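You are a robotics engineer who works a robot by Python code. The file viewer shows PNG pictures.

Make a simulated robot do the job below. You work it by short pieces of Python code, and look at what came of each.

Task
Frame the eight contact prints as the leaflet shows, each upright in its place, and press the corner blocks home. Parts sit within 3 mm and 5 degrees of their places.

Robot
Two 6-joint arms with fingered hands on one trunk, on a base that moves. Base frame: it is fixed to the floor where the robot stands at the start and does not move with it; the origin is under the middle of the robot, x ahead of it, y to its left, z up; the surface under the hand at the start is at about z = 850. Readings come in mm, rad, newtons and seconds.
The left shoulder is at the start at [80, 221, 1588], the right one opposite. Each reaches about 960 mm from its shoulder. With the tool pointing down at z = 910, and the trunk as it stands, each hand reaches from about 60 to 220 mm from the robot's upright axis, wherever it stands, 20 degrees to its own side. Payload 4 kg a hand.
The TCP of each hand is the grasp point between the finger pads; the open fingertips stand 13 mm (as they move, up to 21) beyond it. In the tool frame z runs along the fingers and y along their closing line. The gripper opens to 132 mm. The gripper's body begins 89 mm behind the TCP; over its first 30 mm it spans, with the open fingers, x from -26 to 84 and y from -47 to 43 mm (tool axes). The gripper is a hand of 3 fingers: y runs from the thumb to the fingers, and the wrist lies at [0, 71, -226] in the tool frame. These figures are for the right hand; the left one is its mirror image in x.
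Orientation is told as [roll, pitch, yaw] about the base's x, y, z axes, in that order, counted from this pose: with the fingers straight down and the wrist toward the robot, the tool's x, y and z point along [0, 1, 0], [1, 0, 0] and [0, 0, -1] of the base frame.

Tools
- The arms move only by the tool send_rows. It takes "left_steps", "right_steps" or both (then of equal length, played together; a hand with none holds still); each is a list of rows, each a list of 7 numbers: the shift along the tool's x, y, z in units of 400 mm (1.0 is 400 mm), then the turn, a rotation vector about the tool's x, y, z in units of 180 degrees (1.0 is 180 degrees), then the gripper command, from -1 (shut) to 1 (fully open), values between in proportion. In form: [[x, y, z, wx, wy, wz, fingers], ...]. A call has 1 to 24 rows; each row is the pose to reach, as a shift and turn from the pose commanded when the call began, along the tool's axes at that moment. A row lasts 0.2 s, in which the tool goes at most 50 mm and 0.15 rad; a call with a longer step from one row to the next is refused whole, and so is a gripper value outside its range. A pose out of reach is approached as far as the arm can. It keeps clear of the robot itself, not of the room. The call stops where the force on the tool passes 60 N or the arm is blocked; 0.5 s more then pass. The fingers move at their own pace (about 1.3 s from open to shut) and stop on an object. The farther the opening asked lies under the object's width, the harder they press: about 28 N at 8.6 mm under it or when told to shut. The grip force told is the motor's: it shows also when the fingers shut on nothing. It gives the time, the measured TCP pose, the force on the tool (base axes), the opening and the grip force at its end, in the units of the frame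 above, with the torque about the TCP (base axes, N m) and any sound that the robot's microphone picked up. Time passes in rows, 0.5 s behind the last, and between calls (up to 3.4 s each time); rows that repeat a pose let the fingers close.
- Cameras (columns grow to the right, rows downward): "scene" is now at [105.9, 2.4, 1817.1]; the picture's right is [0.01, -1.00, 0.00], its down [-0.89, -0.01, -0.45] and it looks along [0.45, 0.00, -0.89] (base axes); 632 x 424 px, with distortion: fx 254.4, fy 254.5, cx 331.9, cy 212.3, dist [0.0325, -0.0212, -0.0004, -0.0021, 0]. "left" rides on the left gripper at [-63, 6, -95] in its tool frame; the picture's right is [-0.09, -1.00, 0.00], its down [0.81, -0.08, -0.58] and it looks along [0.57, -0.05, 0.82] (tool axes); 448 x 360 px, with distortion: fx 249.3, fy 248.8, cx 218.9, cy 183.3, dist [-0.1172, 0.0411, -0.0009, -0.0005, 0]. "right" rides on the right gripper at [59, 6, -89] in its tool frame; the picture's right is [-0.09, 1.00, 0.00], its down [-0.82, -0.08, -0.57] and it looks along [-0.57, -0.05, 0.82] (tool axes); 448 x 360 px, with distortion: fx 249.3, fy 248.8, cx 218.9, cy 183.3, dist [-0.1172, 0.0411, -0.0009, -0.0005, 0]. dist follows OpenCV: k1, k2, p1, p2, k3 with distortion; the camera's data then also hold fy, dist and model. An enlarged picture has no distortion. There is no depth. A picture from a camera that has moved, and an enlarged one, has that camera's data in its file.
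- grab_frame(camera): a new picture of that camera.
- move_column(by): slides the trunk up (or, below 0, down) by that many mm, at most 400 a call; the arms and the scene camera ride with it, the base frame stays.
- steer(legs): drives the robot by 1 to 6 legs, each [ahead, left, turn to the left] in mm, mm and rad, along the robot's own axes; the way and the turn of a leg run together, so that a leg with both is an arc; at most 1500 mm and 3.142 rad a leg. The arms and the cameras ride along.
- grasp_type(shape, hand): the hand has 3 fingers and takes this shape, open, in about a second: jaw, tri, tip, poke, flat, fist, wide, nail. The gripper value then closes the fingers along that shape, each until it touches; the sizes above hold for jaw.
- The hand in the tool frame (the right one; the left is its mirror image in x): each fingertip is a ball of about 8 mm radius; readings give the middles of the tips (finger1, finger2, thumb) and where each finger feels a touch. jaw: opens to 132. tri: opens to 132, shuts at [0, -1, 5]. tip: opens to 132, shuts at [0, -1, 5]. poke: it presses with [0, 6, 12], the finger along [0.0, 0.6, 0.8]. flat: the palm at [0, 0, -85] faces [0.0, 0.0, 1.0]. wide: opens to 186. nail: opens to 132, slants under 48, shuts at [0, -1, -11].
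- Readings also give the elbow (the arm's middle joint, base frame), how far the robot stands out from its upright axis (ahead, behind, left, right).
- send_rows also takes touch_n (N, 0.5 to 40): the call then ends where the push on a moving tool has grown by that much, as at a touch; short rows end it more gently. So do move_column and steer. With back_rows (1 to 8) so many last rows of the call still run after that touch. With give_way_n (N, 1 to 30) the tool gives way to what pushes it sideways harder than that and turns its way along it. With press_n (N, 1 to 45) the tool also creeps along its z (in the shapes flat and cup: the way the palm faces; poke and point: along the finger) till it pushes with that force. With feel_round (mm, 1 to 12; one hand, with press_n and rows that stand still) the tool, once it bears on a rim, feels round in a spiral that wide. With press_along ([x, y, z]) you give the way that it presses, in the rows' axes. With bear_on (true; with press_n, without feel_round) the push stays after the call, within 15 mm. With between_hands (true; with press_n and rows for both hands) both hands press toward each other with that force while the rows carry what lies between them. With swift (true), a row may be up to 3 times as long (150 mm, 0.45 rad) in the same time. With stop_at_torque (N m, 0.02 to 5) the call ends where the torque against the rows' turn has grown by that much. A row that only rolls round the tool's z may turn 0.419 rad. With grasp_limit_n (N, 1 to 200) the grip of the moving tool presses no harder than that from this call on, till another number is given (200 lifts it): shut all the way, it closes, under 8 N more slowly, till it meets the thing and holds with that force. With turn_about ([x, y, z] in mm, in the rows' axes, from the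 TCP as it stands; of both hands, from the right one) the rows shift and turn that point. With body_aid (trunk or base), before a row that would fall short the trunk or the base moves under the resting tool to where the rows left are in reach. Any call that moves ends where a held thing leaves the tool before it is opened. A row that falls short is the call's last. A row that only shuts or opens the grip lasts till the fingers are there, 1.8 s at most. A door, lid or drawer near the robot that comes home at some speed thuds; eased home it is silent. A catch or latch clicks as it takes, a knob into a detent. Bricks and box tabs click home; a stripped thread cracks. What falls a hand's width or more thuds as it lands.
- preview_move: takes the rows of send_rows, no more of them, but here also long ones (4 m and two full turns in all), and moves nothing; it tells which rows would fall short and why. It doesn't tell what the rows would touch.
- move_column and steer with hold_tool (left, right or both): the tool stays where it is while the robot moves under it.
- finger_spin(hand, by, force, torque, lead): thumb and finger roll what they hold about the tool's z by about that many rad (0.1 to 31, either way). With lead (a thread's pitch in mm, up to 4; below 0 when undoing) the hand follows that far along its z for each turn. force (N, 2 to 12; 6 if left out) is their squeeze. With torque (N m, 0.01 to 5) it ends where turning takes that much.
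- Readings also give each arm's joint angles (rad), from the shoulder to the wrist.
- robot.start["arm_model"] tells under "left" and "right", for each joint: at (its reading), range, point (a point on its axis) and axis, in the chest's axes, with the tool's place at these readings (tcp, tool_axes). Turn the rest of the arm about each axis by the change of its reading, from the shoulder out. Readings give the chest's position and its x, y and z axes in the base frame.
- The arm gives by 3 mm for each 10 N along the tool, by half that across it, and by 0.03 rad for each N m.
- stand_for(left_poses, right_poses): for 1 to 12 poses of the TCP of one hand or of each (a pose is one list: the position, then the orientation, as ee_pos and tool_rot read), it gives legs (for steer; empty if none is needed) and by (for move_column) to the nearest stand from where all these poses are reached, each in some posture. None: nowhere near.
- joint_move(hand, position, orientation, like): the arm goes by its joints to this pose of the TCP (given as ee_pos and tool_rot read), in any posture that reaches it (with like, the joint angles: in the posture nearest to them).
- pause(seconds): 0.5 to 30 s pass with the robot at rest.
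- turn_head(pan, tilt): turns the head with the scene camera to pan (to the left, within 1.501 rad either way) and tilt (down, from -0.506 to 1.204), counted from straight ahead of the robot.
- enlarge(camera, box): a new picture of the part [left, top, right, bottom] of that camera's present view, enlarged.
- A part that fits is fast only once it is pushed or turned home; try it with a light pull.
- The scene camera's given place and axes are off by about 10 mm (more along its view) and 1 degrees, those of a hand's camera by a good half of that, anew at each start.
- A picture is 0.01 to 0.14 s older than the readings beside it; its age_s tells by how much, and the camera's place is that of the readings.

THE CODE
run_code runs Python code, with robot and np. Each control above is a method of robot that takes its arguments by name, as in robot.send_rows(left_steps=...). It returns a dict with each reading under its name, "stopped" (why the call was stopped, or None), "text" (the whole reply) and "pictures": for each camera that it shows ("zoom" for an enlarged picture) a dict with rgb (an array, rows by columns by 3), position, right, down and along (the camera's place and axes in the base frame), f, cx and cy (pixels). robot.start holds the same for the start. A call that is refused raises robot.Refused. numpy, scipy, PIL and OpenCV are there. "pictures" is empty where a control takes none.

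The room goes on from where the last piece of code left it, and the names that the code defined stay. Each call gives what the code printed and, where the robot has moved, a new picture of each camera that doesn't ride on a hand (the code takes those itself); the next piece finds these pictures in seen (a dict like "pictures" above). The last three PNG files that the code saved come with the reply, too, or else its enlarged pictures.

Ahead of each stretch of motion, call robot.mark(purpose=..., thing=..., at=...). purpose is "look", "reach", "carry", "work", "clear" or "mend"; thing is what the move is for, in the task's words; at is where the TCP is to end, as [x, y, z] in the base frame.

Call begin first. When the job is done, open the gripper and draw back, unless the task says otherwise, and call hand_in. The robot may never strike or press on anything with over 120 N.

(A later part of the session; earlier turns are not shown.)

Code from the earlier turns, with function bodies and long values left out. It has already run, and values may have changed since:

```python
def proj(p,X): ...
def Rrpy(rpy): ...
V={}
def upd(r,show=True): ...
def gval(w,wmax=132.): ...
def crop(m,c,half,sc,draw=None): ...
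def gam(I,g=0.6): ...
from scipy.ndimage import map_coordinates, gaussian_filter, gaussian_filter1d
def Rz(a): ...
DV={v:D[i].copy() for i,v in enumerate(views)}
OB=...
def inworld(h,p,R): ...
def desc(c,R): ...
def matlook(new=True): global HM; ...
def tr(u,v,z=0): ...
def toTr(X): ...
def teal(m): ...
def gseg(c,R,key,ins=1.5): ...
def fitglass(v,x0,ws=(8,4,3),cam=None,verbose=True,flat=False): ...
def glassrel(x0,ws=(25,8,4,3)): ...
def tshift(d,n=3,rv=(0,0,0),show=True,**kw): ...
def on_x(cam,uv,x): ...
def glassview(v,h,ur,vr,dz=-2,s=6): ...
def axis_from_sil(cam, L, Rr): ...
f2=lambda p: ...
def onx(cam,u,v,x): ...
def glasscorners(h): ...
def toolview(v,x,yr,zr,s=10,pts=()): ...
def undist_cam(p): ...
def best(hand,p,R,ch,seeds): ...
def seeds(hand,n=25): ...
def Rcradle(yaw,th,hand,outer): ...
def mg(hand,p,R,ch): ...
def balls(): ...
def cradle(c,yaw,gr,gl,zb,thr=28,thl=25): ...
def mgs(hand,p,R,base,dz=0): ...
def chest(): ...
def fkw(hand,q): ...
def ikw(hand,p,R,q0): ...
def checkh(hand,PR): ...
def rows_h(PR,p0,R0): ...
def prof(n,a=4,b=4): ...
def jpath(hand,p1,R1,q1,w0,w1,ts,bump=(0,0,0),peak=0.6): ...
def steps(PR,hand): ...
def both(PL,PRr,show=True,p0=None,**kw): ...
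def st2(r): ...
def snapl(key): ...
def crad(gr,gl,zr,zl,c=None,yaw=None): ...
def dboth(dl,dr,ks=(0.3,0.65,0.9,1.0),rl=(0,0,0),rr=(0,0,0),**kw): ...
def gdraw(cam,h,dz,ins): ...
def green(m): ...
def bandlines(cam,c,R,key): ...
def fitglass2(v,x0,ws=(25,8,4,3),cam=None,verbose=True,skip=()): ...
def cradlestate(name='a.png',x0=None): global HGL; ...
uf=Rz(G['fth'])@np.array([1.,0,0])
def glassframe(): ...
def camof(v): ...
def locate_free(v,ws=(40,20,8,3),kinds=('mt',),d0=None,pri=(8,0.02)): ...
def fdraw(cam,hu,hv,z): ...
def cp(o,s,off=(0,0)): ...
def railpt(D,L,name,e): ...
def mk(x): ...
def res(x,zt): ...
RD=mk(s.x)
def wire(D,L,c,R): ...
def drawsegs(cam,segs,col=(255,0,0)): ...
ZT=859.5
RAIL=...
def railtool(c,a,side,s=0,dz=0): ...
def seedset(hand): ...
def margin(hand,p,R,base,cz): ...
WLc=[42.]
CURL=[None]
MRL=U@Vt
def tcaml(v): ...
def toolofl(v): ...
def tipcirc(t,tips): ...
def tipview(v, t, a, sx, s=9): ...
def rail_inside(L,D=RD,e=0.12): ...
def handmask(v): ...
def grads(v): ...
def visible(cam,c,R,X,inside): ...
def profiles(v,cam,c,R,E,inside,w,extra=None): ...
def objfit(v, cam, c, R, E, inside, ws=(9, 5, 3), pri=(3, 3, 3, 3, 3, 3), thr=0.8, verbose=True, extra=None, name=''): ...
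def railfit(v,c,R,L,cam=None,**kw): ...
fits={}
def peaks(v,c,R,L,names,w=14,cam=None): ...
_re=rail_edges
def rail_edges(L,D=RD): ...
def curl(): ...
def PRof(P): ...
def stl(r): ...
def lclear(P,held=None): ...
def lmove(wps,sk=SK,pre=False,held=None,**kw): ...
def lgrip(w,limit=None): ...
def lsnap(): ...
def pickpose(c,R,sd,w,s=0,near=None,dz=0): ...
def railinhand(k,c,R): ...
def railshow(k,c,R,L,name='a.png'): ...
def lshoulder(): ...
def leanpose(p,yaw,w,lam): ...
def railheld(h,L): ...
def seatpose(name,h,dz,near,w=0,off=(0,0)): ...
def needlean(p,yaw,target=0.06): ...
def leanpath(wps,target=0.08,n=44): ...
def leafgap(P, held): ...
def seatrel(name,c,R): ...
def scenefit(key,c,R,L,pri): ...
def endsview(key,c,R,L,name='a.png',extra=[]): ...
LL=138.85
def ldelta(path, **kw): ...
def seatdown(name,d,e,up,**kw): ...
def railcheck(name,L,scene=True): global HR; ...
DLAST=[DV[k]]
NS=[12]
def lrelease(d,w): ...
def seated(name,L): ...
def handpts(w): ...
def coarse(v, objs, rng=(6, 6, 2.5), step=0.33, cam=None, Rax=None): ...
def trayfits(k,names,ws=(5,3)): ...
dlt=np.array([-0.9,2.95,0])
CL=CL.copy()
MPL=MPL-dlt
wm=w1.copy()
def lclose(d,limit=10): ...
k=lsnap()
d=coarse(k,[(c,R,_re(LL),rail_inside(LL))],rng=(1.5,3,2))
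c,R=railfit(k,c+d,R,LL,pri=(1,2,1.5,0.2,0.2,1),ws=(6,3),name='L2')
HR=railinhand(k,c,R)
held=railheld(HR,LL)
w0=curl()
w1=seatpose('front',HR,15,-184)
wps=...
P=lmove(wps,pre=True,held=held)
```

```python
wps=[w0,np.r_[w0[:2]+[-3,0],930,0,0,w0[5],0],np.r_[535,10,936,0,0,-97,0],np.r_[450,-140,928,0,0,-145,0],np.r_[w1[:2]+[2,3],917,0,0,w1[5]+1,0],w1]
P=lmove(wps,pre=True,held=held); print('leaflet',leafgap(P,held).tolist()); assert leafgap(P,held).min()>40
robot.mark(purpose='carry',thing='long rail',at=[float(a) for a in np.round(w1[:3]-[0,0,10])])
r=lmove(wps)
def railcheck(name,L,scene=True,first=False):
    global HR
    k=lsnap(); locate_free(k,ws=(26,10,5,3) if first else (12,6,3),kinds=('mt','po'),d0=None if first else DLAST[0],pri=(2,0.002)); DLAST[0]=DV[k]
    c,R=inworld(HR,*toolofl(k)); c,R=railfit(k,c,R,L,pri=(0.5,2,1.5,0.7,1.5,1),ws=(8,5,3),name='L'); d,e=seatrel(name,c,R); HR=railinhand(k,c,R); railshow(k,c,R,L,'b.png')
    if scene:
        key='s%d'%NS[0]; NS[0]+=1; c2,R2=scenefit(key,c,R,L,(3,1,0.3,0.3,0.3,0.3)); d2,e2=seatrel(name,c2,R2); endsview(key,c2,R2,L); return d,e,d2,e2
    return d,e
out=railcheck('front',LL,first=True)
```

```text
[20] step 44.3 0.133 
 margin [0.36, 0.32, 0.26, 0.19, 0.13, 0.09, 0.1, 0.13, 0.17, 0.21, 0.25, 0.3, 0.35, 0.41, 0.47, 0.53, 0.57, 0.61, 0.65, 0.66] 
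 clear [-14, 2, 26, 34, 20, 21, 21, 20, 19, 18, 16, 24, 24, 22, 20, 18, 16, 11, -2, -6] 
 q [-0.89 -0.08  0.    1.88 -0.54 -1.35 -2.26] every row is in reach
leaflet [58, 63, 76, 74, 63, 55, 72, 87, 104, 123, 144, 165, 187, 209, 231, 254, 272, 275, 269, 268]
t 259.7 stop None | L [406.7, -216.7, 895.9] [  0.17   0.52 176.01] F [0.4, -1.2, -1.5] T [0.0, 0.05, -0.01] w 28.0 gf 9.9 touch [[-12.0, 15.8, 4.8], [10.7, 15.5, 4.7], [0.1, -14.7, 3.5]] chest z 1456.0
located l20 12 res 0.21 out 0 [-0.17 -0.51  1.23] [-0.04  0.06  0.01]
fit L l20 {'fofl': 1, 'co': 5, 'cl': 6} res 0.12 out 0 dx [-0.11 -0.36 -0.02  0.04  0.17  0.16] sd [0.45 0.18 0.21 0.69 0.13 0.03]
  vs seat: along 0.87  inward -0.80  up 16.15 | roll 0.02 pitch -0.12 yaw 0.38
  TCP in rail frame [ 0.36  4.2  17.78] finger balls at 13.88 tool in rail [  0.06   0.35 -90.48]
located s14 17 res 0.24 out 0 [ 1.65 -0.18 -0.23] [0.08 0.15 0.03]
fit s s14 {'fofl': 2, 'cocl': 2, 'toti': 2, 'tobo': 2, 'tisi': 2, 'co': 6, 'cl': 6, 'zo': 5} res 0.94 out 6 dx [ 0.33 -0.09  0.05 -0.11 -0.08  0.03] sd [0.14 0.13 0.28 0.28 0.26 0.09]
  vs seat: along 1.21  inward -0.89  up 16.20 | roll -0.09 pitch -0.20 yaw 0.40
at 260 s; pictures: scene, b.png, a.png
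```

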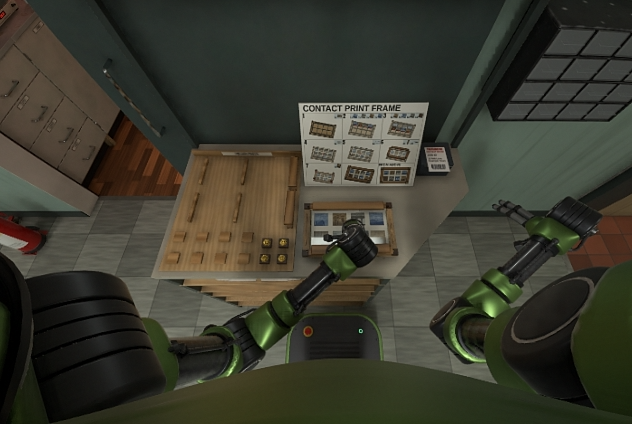

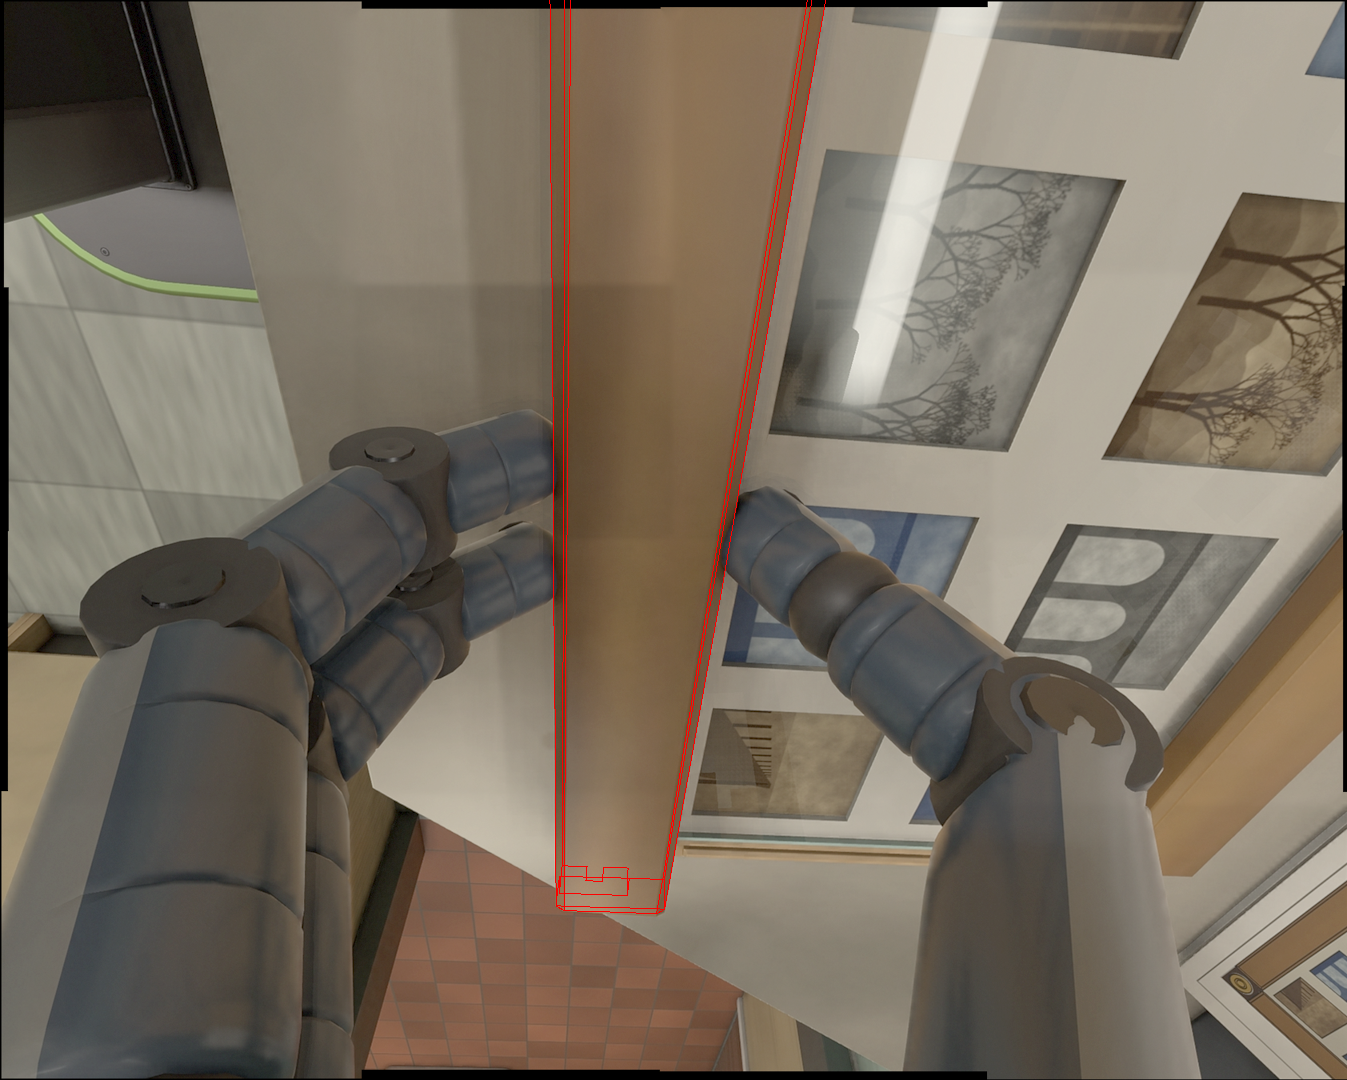

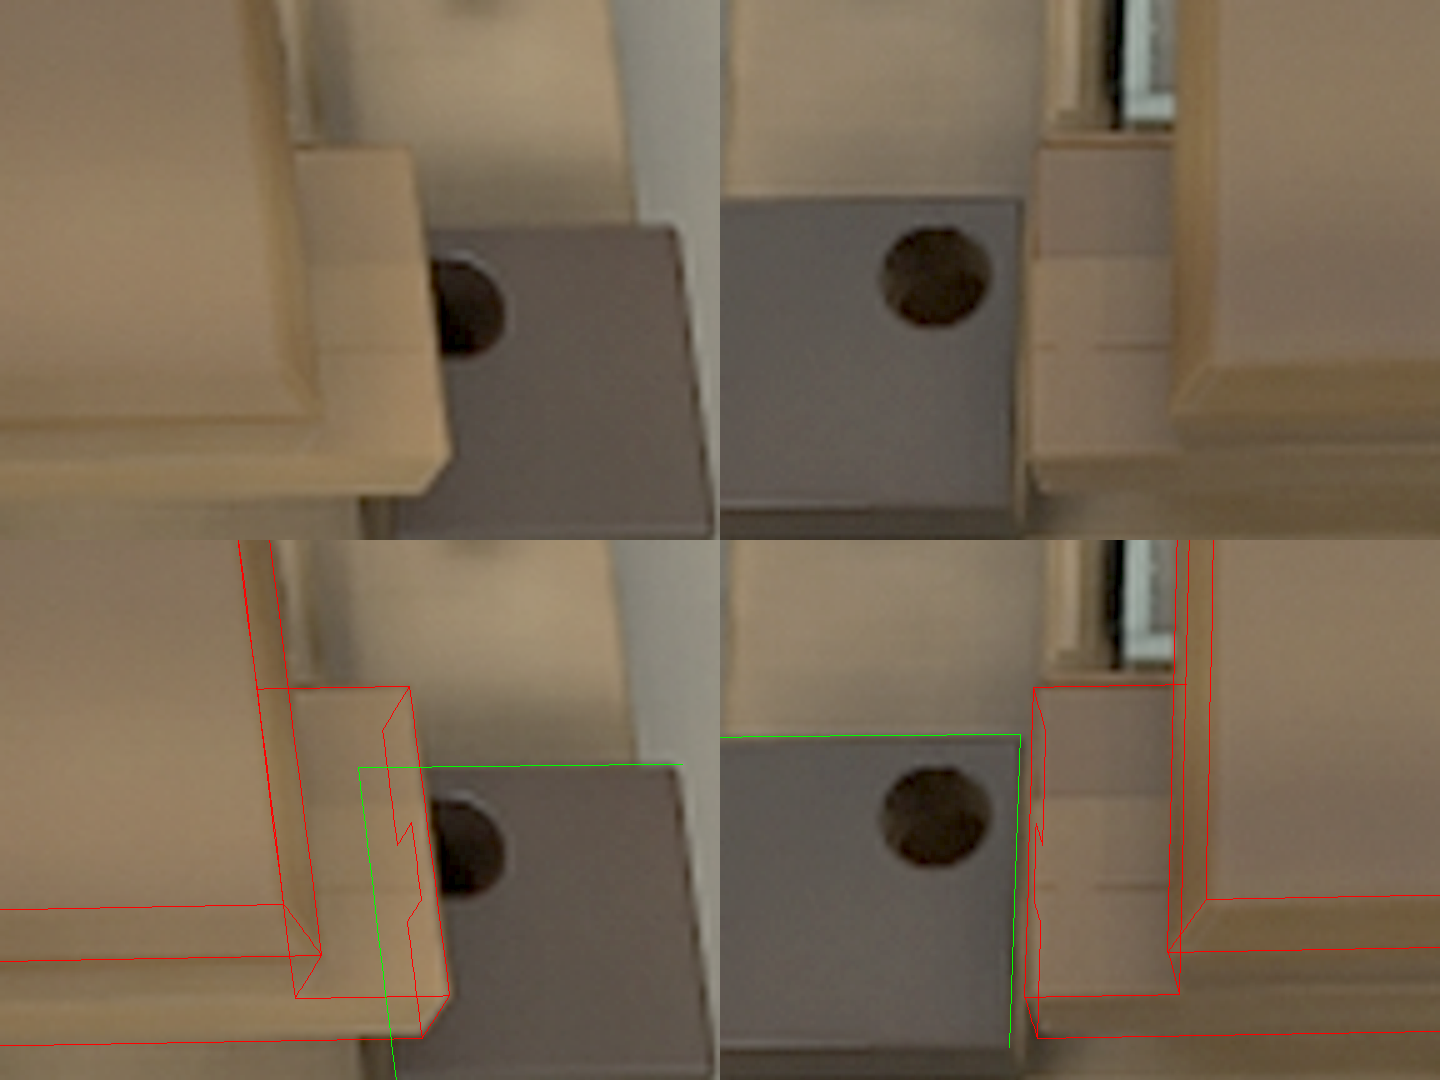

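```python
r=seatdown('front',[1.1,-0.85,16.15],[0,0,0.39],4.7)
out=railcheck('front',LL)
```

```text
t 261.7 stop None | L [409.6, -214.4, 884.6] [  0.17   0.46 175.61] F [0.1, -0.6, -1.4] T [0.02, -0.04, -0.02] w 27.1 gf 10.0 touch [[-11.9, 14.8, 4.9], [11.4, 15.6, 5.7], [-0.2, -16.6, 4.0]] chest z 1456.0
located l21 12 res 0.25 out 0 [0.1  0.09 2.54] [-0.07  0.08 -0.02]
fit L l21 {'fofl': 1, 'co': 5, 'cl': 5} res 1.01 out 0 dx [ 0.43  0.58  0.12 -0.17  0.08 -0.03] sd [0.47 0.19 0.23 0.69 0.14 0.04]
  vs seat: along 0.45  inward 0.50  up 5.09 | roll -0.20 pitch -0.06 yaw -0.17
  TCP in rail frame [-0.1   3.57 17.68] finger balls at 13.78 tool in rail [  0.14   0.51 -90.46]
located s15 17 res 0.18 out 0 [ 1.63 -0.08 -0.28] [0.07 0.15 0.03]
fit s s15 {'fofl': 2, 'cocl': 2, 'toti': 2, 'tobo': 2, 'tisi': 2, 'co': 7, 'cl': 8, 'zo': 5} res 0.67 out 8 dx [-0.17 -0.12 -0.14 -0.05  0.13 -0.1 ] sd [0.12 0.12 0.27 0.28 0.26 0.09]
  vs seat: along 0.28  inward 0.38  up 4.95 | roll -0.25 pitch 0.07 yaw -0.27
at 262 s; pictures: scene, b.png, a.png
```

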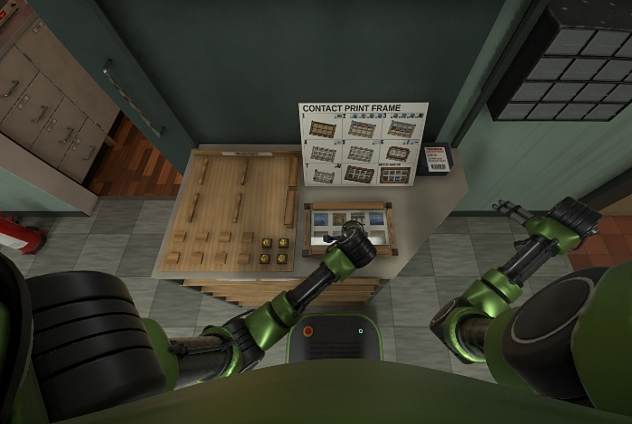

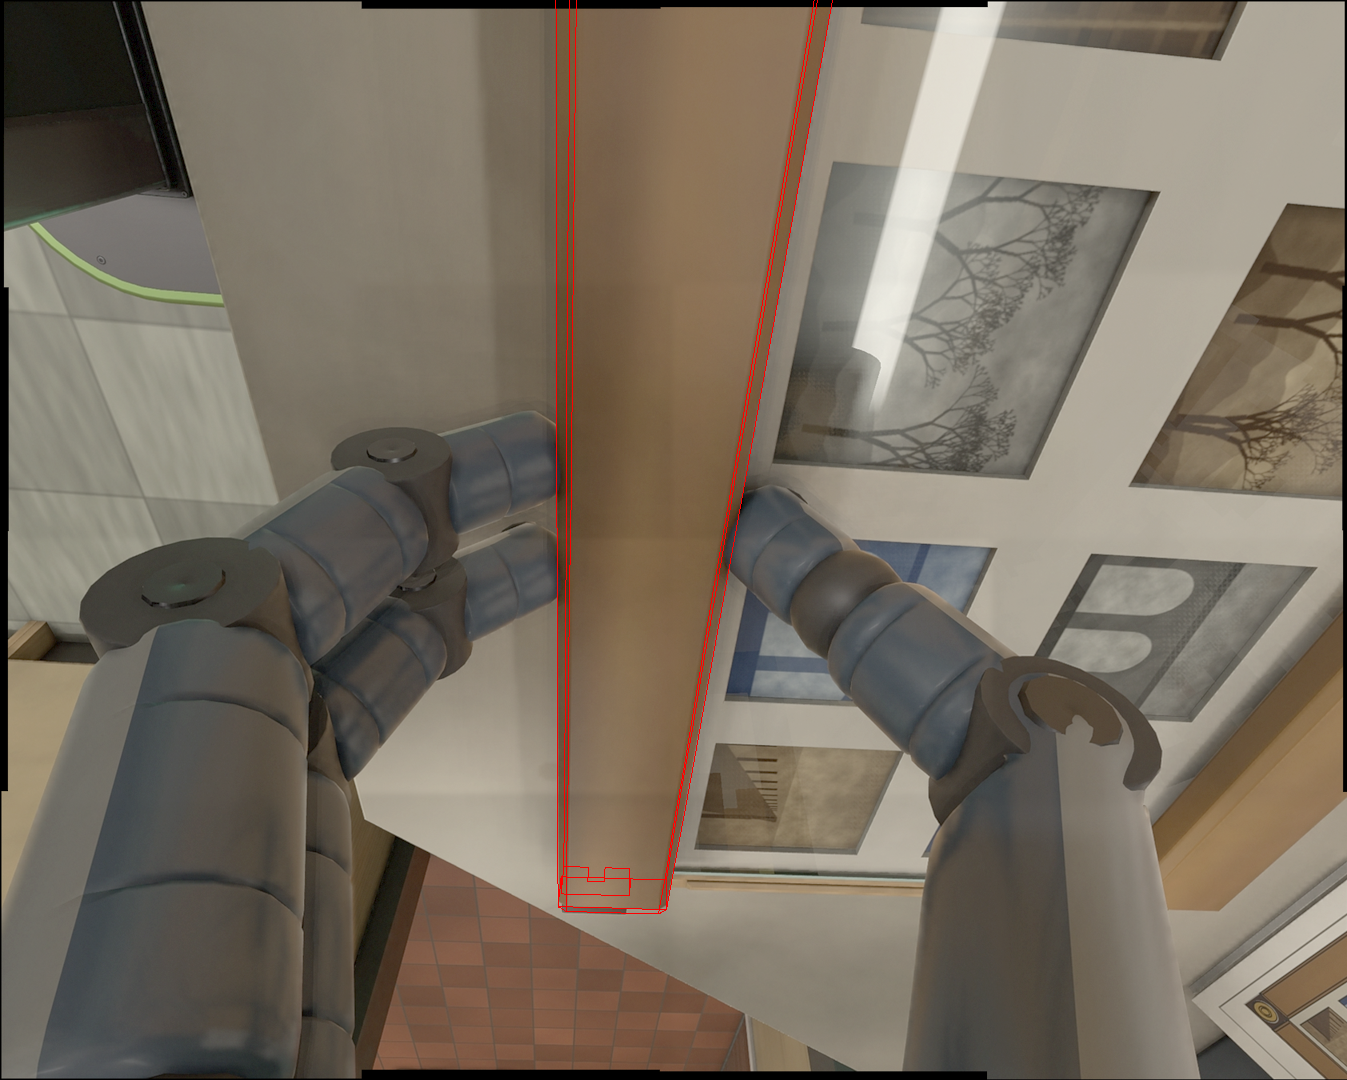

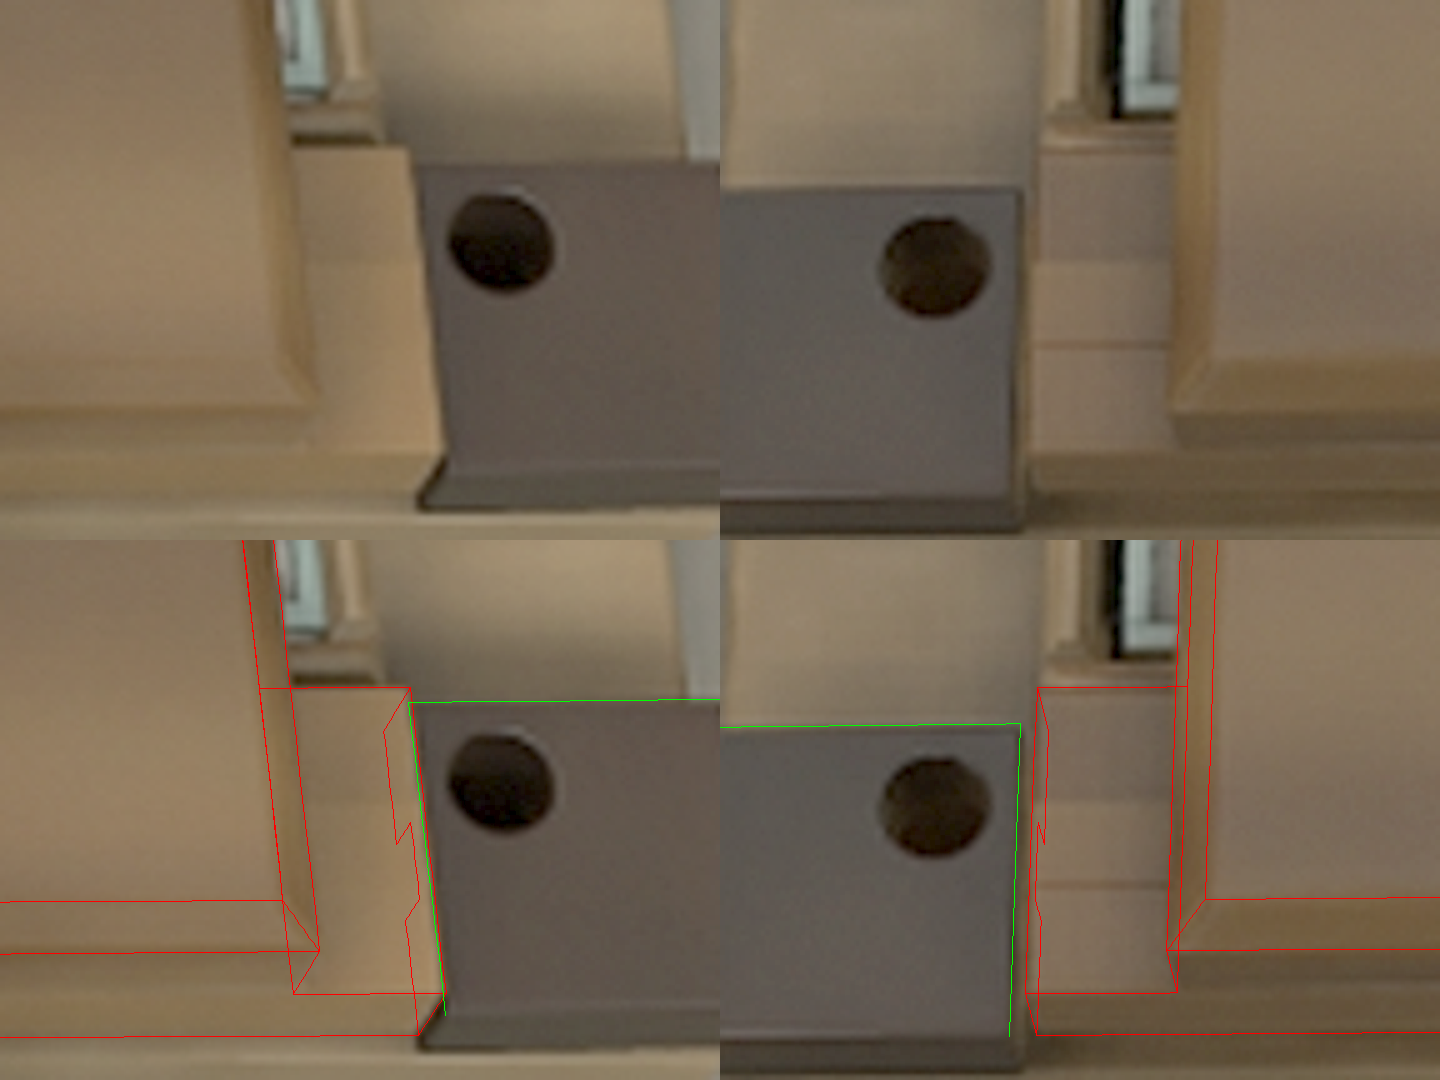

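```python
robot.mark(purpose='clear',thing='long rail',at=[409.,-214.,884.])
r=lrelease(-uf*0.4+[0,0,-0.9],39); seated('front',LL)
```

```text
t 263.2 stop None | L [408.7, -212.6, 884.2] [  0.17   0.46 175.61] F [0.1, 0.0, 1.5] T [0.02, -0.06, -0.02] w 39.1 gf 0.0 touch [None, None, [-2.5, -31.0, 14.6]] chest z 1456.0
located l22 14 res 0.3 out 0 [-1.   -0.98  0.84] [-0.03  0.05  0.09]
fit L l22 {'fofl': 1, 'co': 7, 'cl': 7} res 0.12 out 0 dx [-0.16 -0.06  0.07  0.05  0.13  0.14] sd [0.57 0.26 0.24 0.98 0.15 0.03]
  vs seat: along -0.16  inward -0.06  up 0.07 | roll 0.05 pitch 0.13 yaw 0.14
located s16 19 res 0.2 out 0 [ 1.21  0.   -0.38] [0.07 0.13 0.02]
fit s s16 {'fofl': 2, 'cocl': 2, 'toti': 2, 'tobo': 2, 'tisi': 2, 'co': 7, 'cl': 7, 'zo': 5} res 1.07 out 6 dx [-0.29  0.03 -0.02 -0.27 -0.11 -0.02] sd [0.14 0.22 0.59 0.4  0.39 0.13]
  vs seat: along -0.45  inward -0.03  up 0.04 | roll -0.22 pitch 0.02 yaw 0.12
at 263 s; pictures: scene, a.png
```

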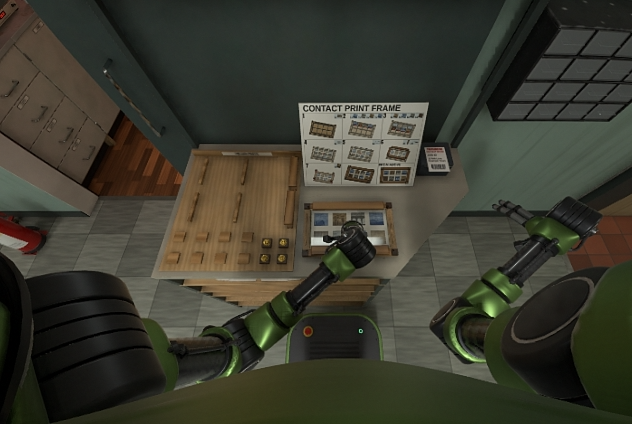

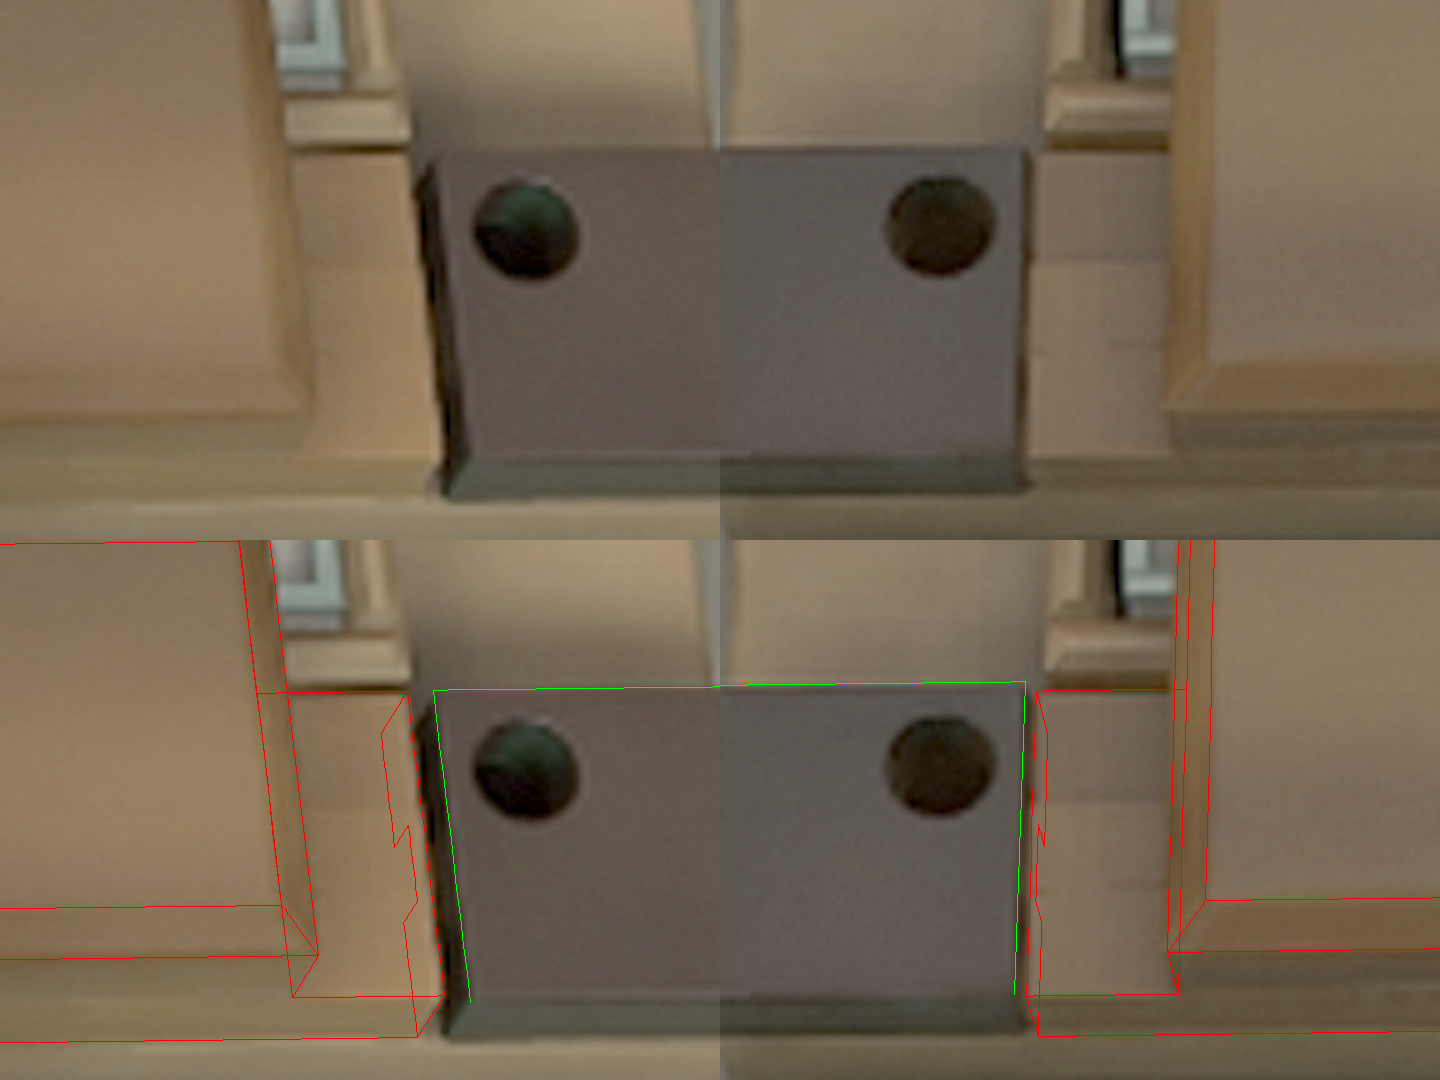

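```python
RAIL['S1']=(tr(-1.2,-277.3,ZT),-4.85,78.1); RAIL['S2']=(tr(157,-277.6,ZT),-4.7,78.1); LS=78.1
w0=curl(); c,a,L=RAIL['S1']; w1=pickpose(c,Rz(a),-1,41,near=-95,dz=28)
wps=[w0,np.r_[w0[:2],918,0,0,w0[5],39],np.r_[520,-100,925,0,0,-135,41],np.r_[w1[:2],922,0,0,w1[5],41],w1]
P=lmove(wps,pre=True); print(leafgap(P,np.zeros((1,3))).min())
robot.mark(purpose='reach',thing='short rail',at=[float(a) for a in np.round(w1[:3]-[0,0,28])])
r=lmove(wps); k=lsnap(); trayfits(k,('S1','S2')); railinhand(k,*fits['S1'])
```

```text
[17] step 24.9 0.134 
 margin [0.68, 0.63, 0.58, 0.55, 0.51, 0.46, 0.42, 0.38, 0.33, 0.29, 0.24, 0.19, 0.15, 0.12, 0.1, 0.12, 0.13] 
 clear [-5, 11, 21, 20, 22, 23, 24, 25, 25, 25, 25, 24, 24, 23, 28, 17, 13] 
 q [-0.27  0.27  0.    1.49 -0.71 -1.88 -1.49] every row is in reach
117
t 266.9 stop None | L [591.9, -14.8, 907.7] [ -0.06   0.06 -94.65] F [-0.6, 0.8, -0.3] T [0.02, -0.01, 0.02] w 41.3 gf 0.0 touch None chest z 1456.5
coarse [-0.4 -0.4 -1. ]
fit S1 l23 {'cocl': 1, 'bobl': 1, 'tisi': 1, 'fofl': 1, 'toti': 1, 'co': 5, 'cl': 5} res 0.44 out 0 dx [-0.13  0.01  0.13  0.    0.01 -0.07] sd [0.06 0.05 0.16 0.05 0.05 0.06]
    at [589.12 -18.98 858.63] tilt [0.   0.01] yaw -4.92 [  -1.72 -277.68  858.63]
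fit S2 l23 {'fofl': 2, 'cocl': 1, 'bobl': 1, 'toti': 1, 'tobo': 1, 'co': 4, 'cl': 3} res 0.48 out 1 dx [-0.1  -0.72 -0.03  0.    0.    0.15] sd [0.48 0.13 0.36 0.05 0.05 0.16]
    at [746.7  -33.49 858.47] tilt [0. 0.] yaw -4.55 [ 156.52 -278.71  858.47]
  TCP in rail frame [ 0.74  3.91 47.88] finger balls at 43.98 tool in rail [ -0.02  -0.18 -89.8 ]
at 267 s; pictures: scene, a.png
```

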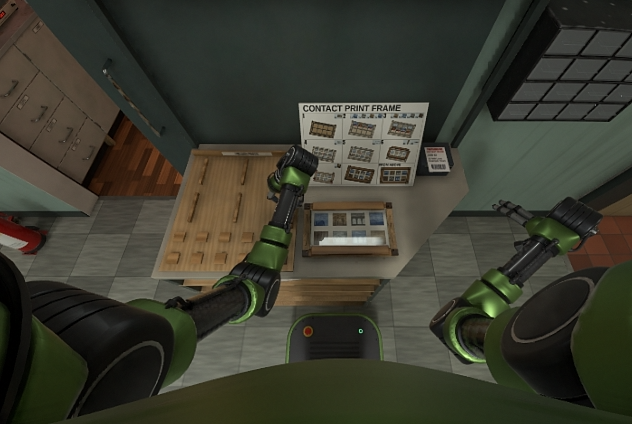

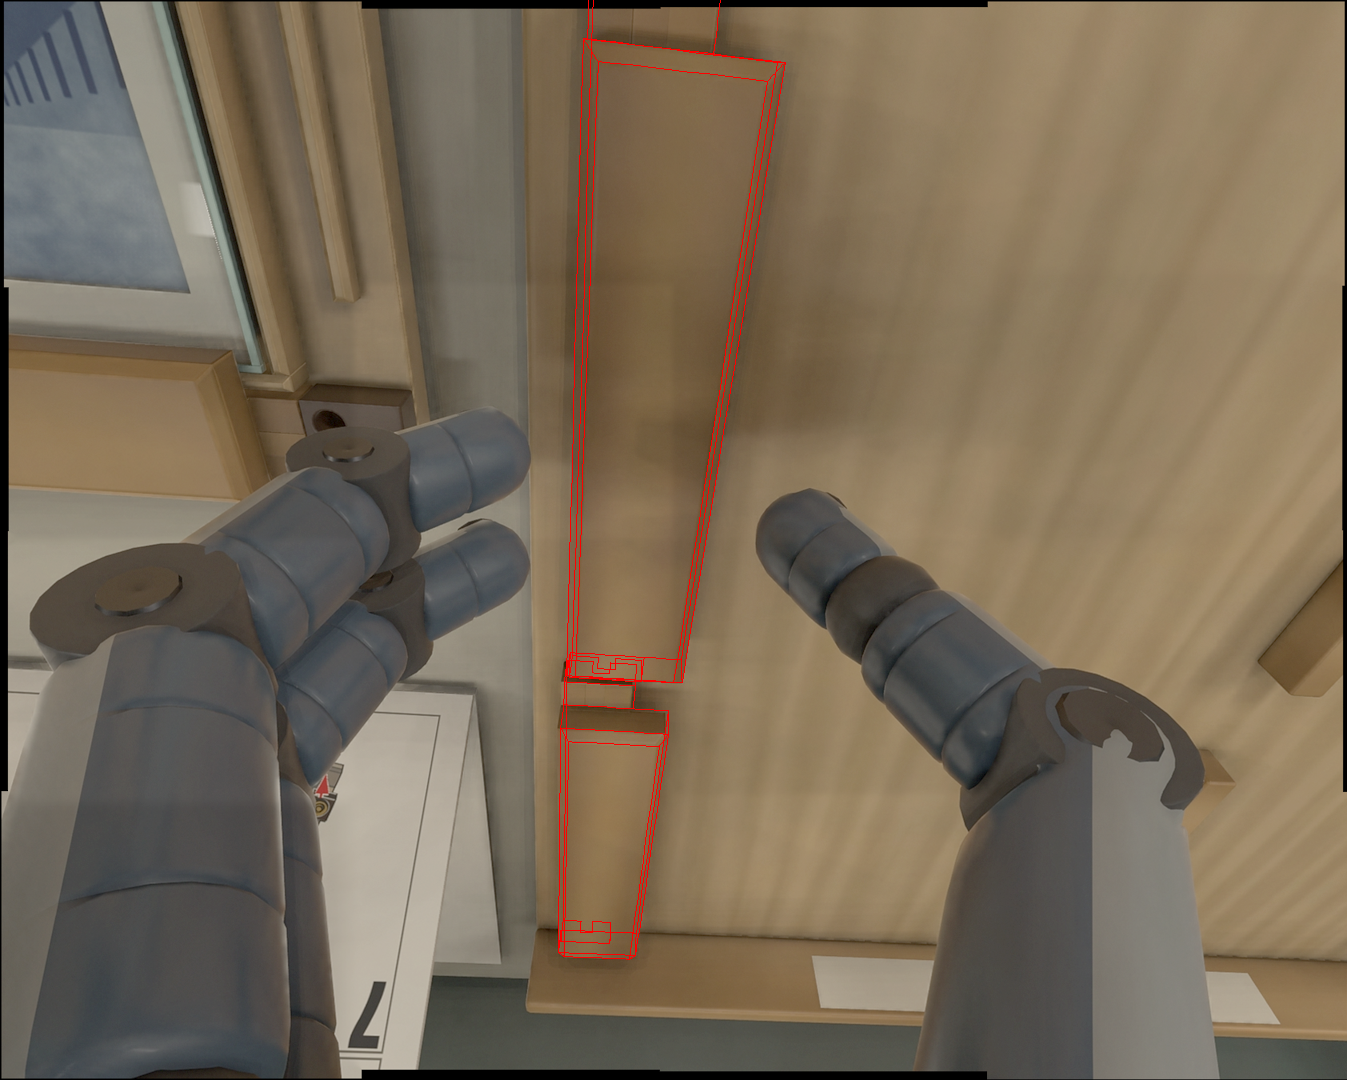

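```python
RAIL['S2']=(fits['S2'][0]+[0.4,0.4,1.0],-4.6,78.1)
def pickrail(c,R,L,sd,s=0,limit=10,dz=0.0,thing='short rail'):
    global HR
    w0=curl(); w1=pickpose(c,R,sd,WLc[0],s=s,dz=dz); wm=w1.copy(); wm[2]+=15
    robot.mark(purpose='reach',thing=thing,at=[float(a) for a in np.round(w1[:3])])
    lmove([w0,wm,w1]); k=lsnap()
    d=coarse(k,[(c,R,_re(L),rail_inside(L))],rng=(3,3,3)); c,R=railfit(k,c+d,R,L,pri=(1,2,1.5,0.05,0.2,1),ws=(6,3)); railinhand(k,c,R)
    rel=R.T@(toolofl(k)[0]-c); e=np.array([0,5.2+0.9*sd,19.2+dz])-rel; e[0]=0; print('error',np.round(e,2))
    assert abs(e[1])<4 and abs(e[2])<4
    lclose(R@e*0.85 if (abs(e[2])>1.0 or abs(e[1])>1.6) else np.zeros(3),limit); k=lsnap()
    d=coarse(k,[(c,R,_re(L),rail_inside(L))],rng=(2,3,2.5)); c,R=railfit(k,c+d,R,L,pri=(1,2,1.5,0.2,0.2,1),ws=(6,3)); HR=railinhand(k,c,R); railshow(k,c,R,L); return c,R
c,R=pickrail(*fits['S1'],LS,-1)
held=railheld(HR,LS); w0=curl(); w1=seatpose('left',HR,24,86); print(np.round(w1,1))
```

```text
t 268.1 stop None | L [590.4, -11.5, 879.2] [  0.4    0.46 -94.77] F [-0.5, 0.2, -0.3] T [0.03, 0.01, 0.01] w 41.3 gf 0.0 touch None chest z 1456.5
coarse [-2.7  2.   0.5]
fit  l24 {'fofl': 1, 'co': 5, 'cl': 5} res 0.43 out 0 dx [-0.18 -0.02 -0.29 -0.    0.02  0.06] sd [0.09 0.04 0.23 0.05 0.17 0.05]
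  TCP in rail frame [ 3.61  5.18 18.83] finger balls at 14.93 tool in rail [  0.36   0.45 -89.87]
error [ 0.   -0.88  0.37]
t 269.7 stop None | L [590.4, -11.4, 879.1] [  0.4    0.46 -94.82] F [-0.1, -0.5, -1.0] T [0.0, 0.02, -0.02] w 28.5 gf 10.0 touch [[-12.6, 14.8, 5.3], [12.4, 15.3, 5.1], [-0.8, -16.7, 2.8]] chest z 1456.5
coarse [2.  1.3 1. ]
fit  l25 {'cocl': 1, 'bobl': 1, 'fofl': 1, 'co': 3, 'cl': 3} res 0.33 out 0 dx [ 0.08 -0.07 -0.33  0.    0.02  0.05] sd [0.08 0.07 0.17 0.2  0.14 0.06]
  TCP in rail frame [ 1.61  4.12 18.09] finger balls at 14.19 tool in rail [  0.41   0.44 -89.93]
[500.5 -74.3 905.5   0.4   0.4  86.2   0. ]
at 270 s; pictures: scene, a.png
```

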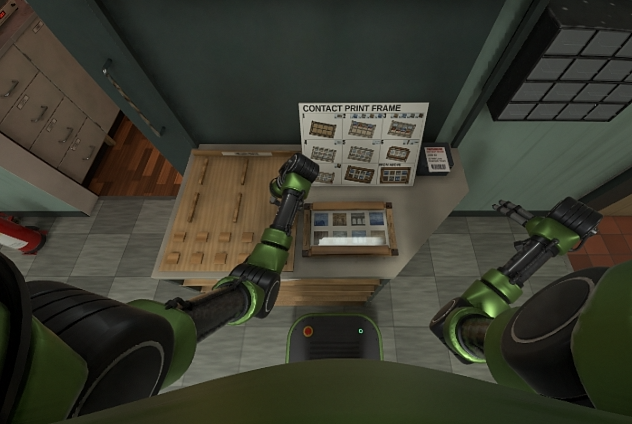

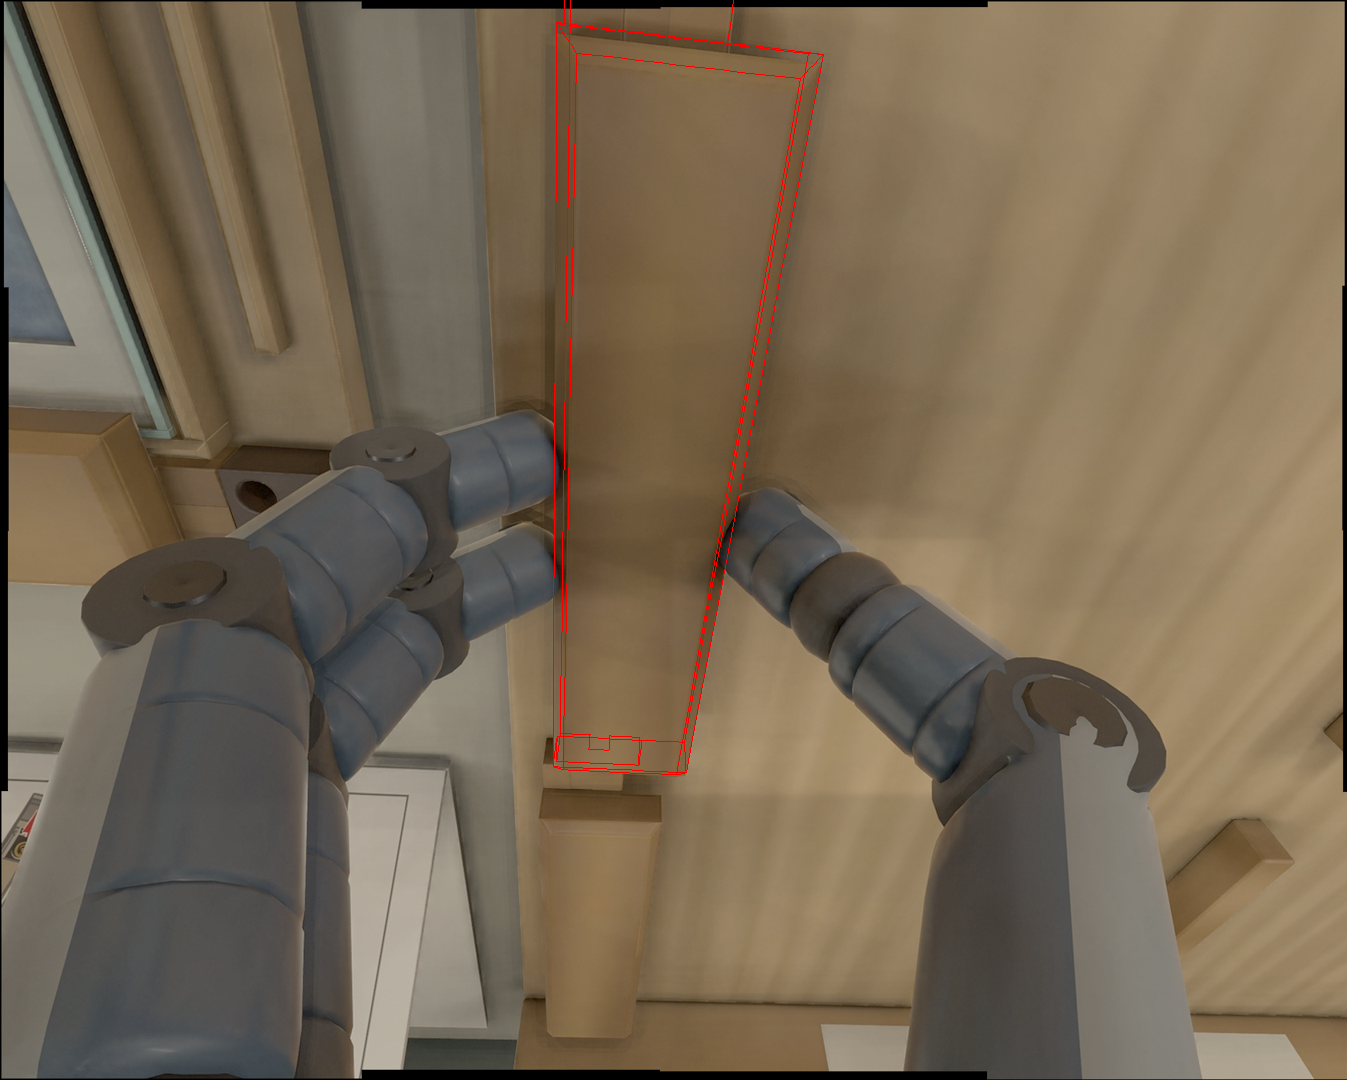

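```python
k=CURL[0]; c2,R2=railfit(k,c+R@[1.2,0,0],R,LS,pri=(1,2,1.5,0.2,0.5,1),ws=(4,3)); railinhand(k,c2,R2)
gam(crop(V[k],(860,80),(180,70),4,drawsegs(camof(k),wire(RD,LS,c2,R2)))).save('a.png')
HR=railinhand(k,c2,R2); held=railheld(HR,LS); w1=seatpose('left',HR,17,86)
wps=[w0,np.r_[w0[:2]+[-3,2],922,0,0,w0[5],0],np.r_[605,25,945,0,0,-50,0],np.r_[590,10,948,0,0,35,0],np.r_[w1[:2]+[8,8],925,0,0,w1[5]-3,0],w1]
W_=leanpath(wps,n=36); P=lmove(W_,pre=True,held=held); print('leaflet',leafgap(P,held).min())
print('rail min z',[int(min((x[:3]+Rrpy(np.radians(x[3:6]))@q)[2] for q in held)) for x in P])
```

```text
fit  l25 {'cocl': 1, 'bobl': 1, 'tisi': 1, 'fofl': 1, 'co': 3, 'cl': 4} res 0.72 out 1 dx [-0.34  0.05 -0.28  0.03  0.3   0.02] sd [0.06 0.07 0.2  0.2  0.18 0.06]
  TCP in rail frame [ 0.65  4.09 18.37] finger balls at 14.47 tool in rail [  0.71   0.4  -89.95]
  TCP in rail frame [ 0.65  4.09 18.37] finger balls at 14.47 tool in rail [  0.71   0.4  -89.95]
lean [0, 0, 10, 14, 18, 22, 25, 28, 31, 33, 35, 37, 38, 39, 40, 40, 40, 40, 40, 40, 40, 40, 39, 38, 37, 35, 33, 30, 27, 23, 18, 13, 8, 5, 0, 0]
[19, 19] step 16.0 0.139 
 margin [0.18, 0.14, 0.13, 0.14, 0.14, 0.13, 0.13, 0.13, 0.13, 0.13, 0.13, 0.12, 0.12, 0.11, 0.1, 0.09, 0.09, 0.08, 0.08, 0.08, 0.09, 0.09, 0.1, 0.11, 0.12, 0.12, 0.13, 0.13, 0.14, 0.15, 0.15, 0.16, 0.18, 0.21, 0.23, 0.28, 0.33, 0.34] 
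 clear [-15, 1, 12, 14, 12, 10, 9, 10, 12, 15, 19, 25, 34, 37, 40, 40, 40, 40, 40, 41, 41, 39, 35, 30, 27, 23, 19, 15, 13, 12, 15, 9, 5, 24, 20, 11, 0, -4] 
 q [-0.14  0.01  0.    1.79  0.7  -1.66  1.84] every row is in reach
leaflet 51
rail min z [865, 881, 892, 893, 891, 890, 889, 890, 892, 895, 899, 903, 907, 912, 916, 920, 925, 928, 927, 925, 922, 918, 914, 910, 906, 902, 898, 895, 892, 891, 893, 895, 899, 902, 904, 895, 883, 880]
at 270 s; pictures: scene, a.png
```

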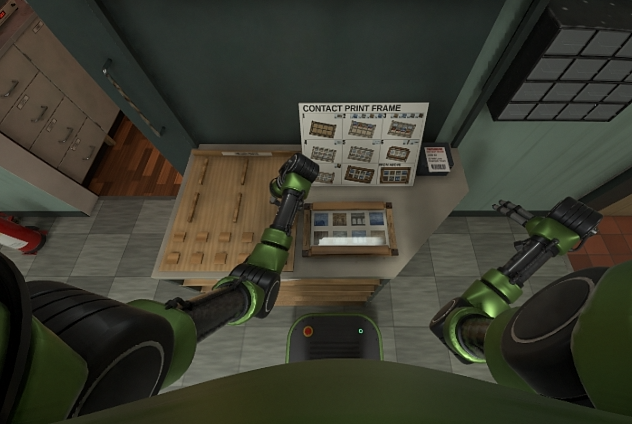

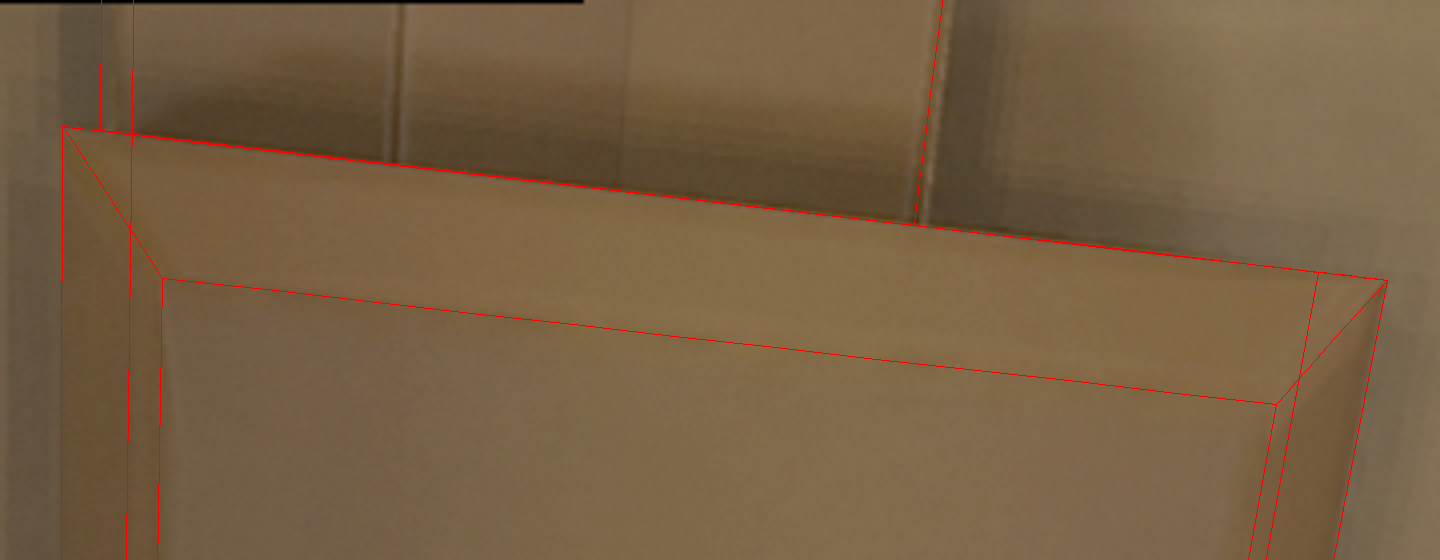

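```python
wps=[w0,np.r_[w0[:2]+[-3,2],932,0,0,w0[5],0],np.r_[605,25,954,0,0,-50,0],np.r_[595,10,956,0,0,38,0],np.r_[w1[:2]+[8,6],934,0,0,w1[5]-2,0],w1]
W_=leanpath(wps,n=38); P=lmove(W_,pre=True,held=held); assert leafgap(P,held).min()>40 and lclear(P,held)[3:-3].min()>=9
robot.mark(purpose='carry',thing='short rail',at=[float(a) for a in np.round(w1[:3]-[0,0,12])])
r=lmove(W_); out=railcheck('left',LS,first=True)
```

```text
lean [0, 0, 10, 14, 18, 22, 25, 28, 31, 33, 35, 37, 38, 39, 40, 41, 42, 42, 42, 42, 42, 42, 41, 40, 39, 38, 36, 34, 32, 29, 25, 21, 17, 12, 7, 4, 0, 0]
[19, 19] step 18.3 0.142 
 margin [0.18, 0.14, 0.13, 0.14, 0.13, 0.13, 0.13, 0.14, 0.13, 0.13, 0.12, 0.12, 0.11, 0.11, 0.11, 0.11, 0.1, 0.1, 0.1, 0.1, 0.11, 0.11, 0.11, 0.11, 0.11, 0.11, 0.12, 0.13, 0.13, 0.14, 0.15, 0.16, 0.18, 0.21, 0.24, 0.29, 0.33, 0.34] 
 clear [-15, 2, 15, 21, 20, 18, 17, 18, 20, 24, 28, 34, 43, 46, 49, 49, 48, 48, 49, 49, 49, 47, 43, 38, 34, 30, 27, 23, 21, 20, 22, 31, 13, 30, 26, 13, 0, -4] 
 q [-0.14  0.01  0.    1.79  0.7  -1.66  1.84] every row is in reach
t 278.3 stop None | L [501.9, -74.9, 899.5] [ 0.97  0.57 85.77] F [0.3, -0.4, -1.0] T [0.02, -0.01, 0.01] w 27.7 gf 10.1 touch [[-12.3, 13.5, 5.3], [12.1, 15.5, 4.6], [-0.6, -16.7, 3.8]] chest z 1456.1
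located l26 8 res 0.24 out 1 [ 0.55 -1.94  3.35] [-0.02 -0.04  0.04]
fit L l26 {'fofl': 2, 'cocl': 1, 'bobl': 1, 'tisi': 1, 'co': 3, 'cl': 3} res 0.26 out 1 dx [-0.19  0.43 -0.54 -0.45  0.83 -0.  ] sd [0.06 0.18 0.2  0.65 0.16 0.06]
  vs seat: along 0.31  inward -0.01  up 19.12 | roll -0.29 pitch 0.67 yaw -0.33
  TCP in rail frame [ 0.57  3.51 18.95] finger balls at 15.05 tool in rail [  1.55   0.85 -89.94]
located s17 18 res 0.28 out 0 [ 0.55 -1.62  0.04] [0.16 0.09 0.08]
fit s s17 {'fofl': 2, 'tobo': 2, 'tisi': 2, 'cocl': 1, 'bobl': 1, 'toti': 1, 'zozi': 1, 'co': 5, 'cl': 4, 'bl': 4} res 0.72 out 4 dx [ 0.03  0.22 -0.02 -0.12 -0.11  0.05] sd [0.22 0.11 0.3  0.29 0.28 0.09]
  vs seat: along 0.34  inward 0.21  up 19.10 | roll -0.41 pitch 0.56 yaw -0.28
at 278 s; pictures: scene, b.png, a.png
```

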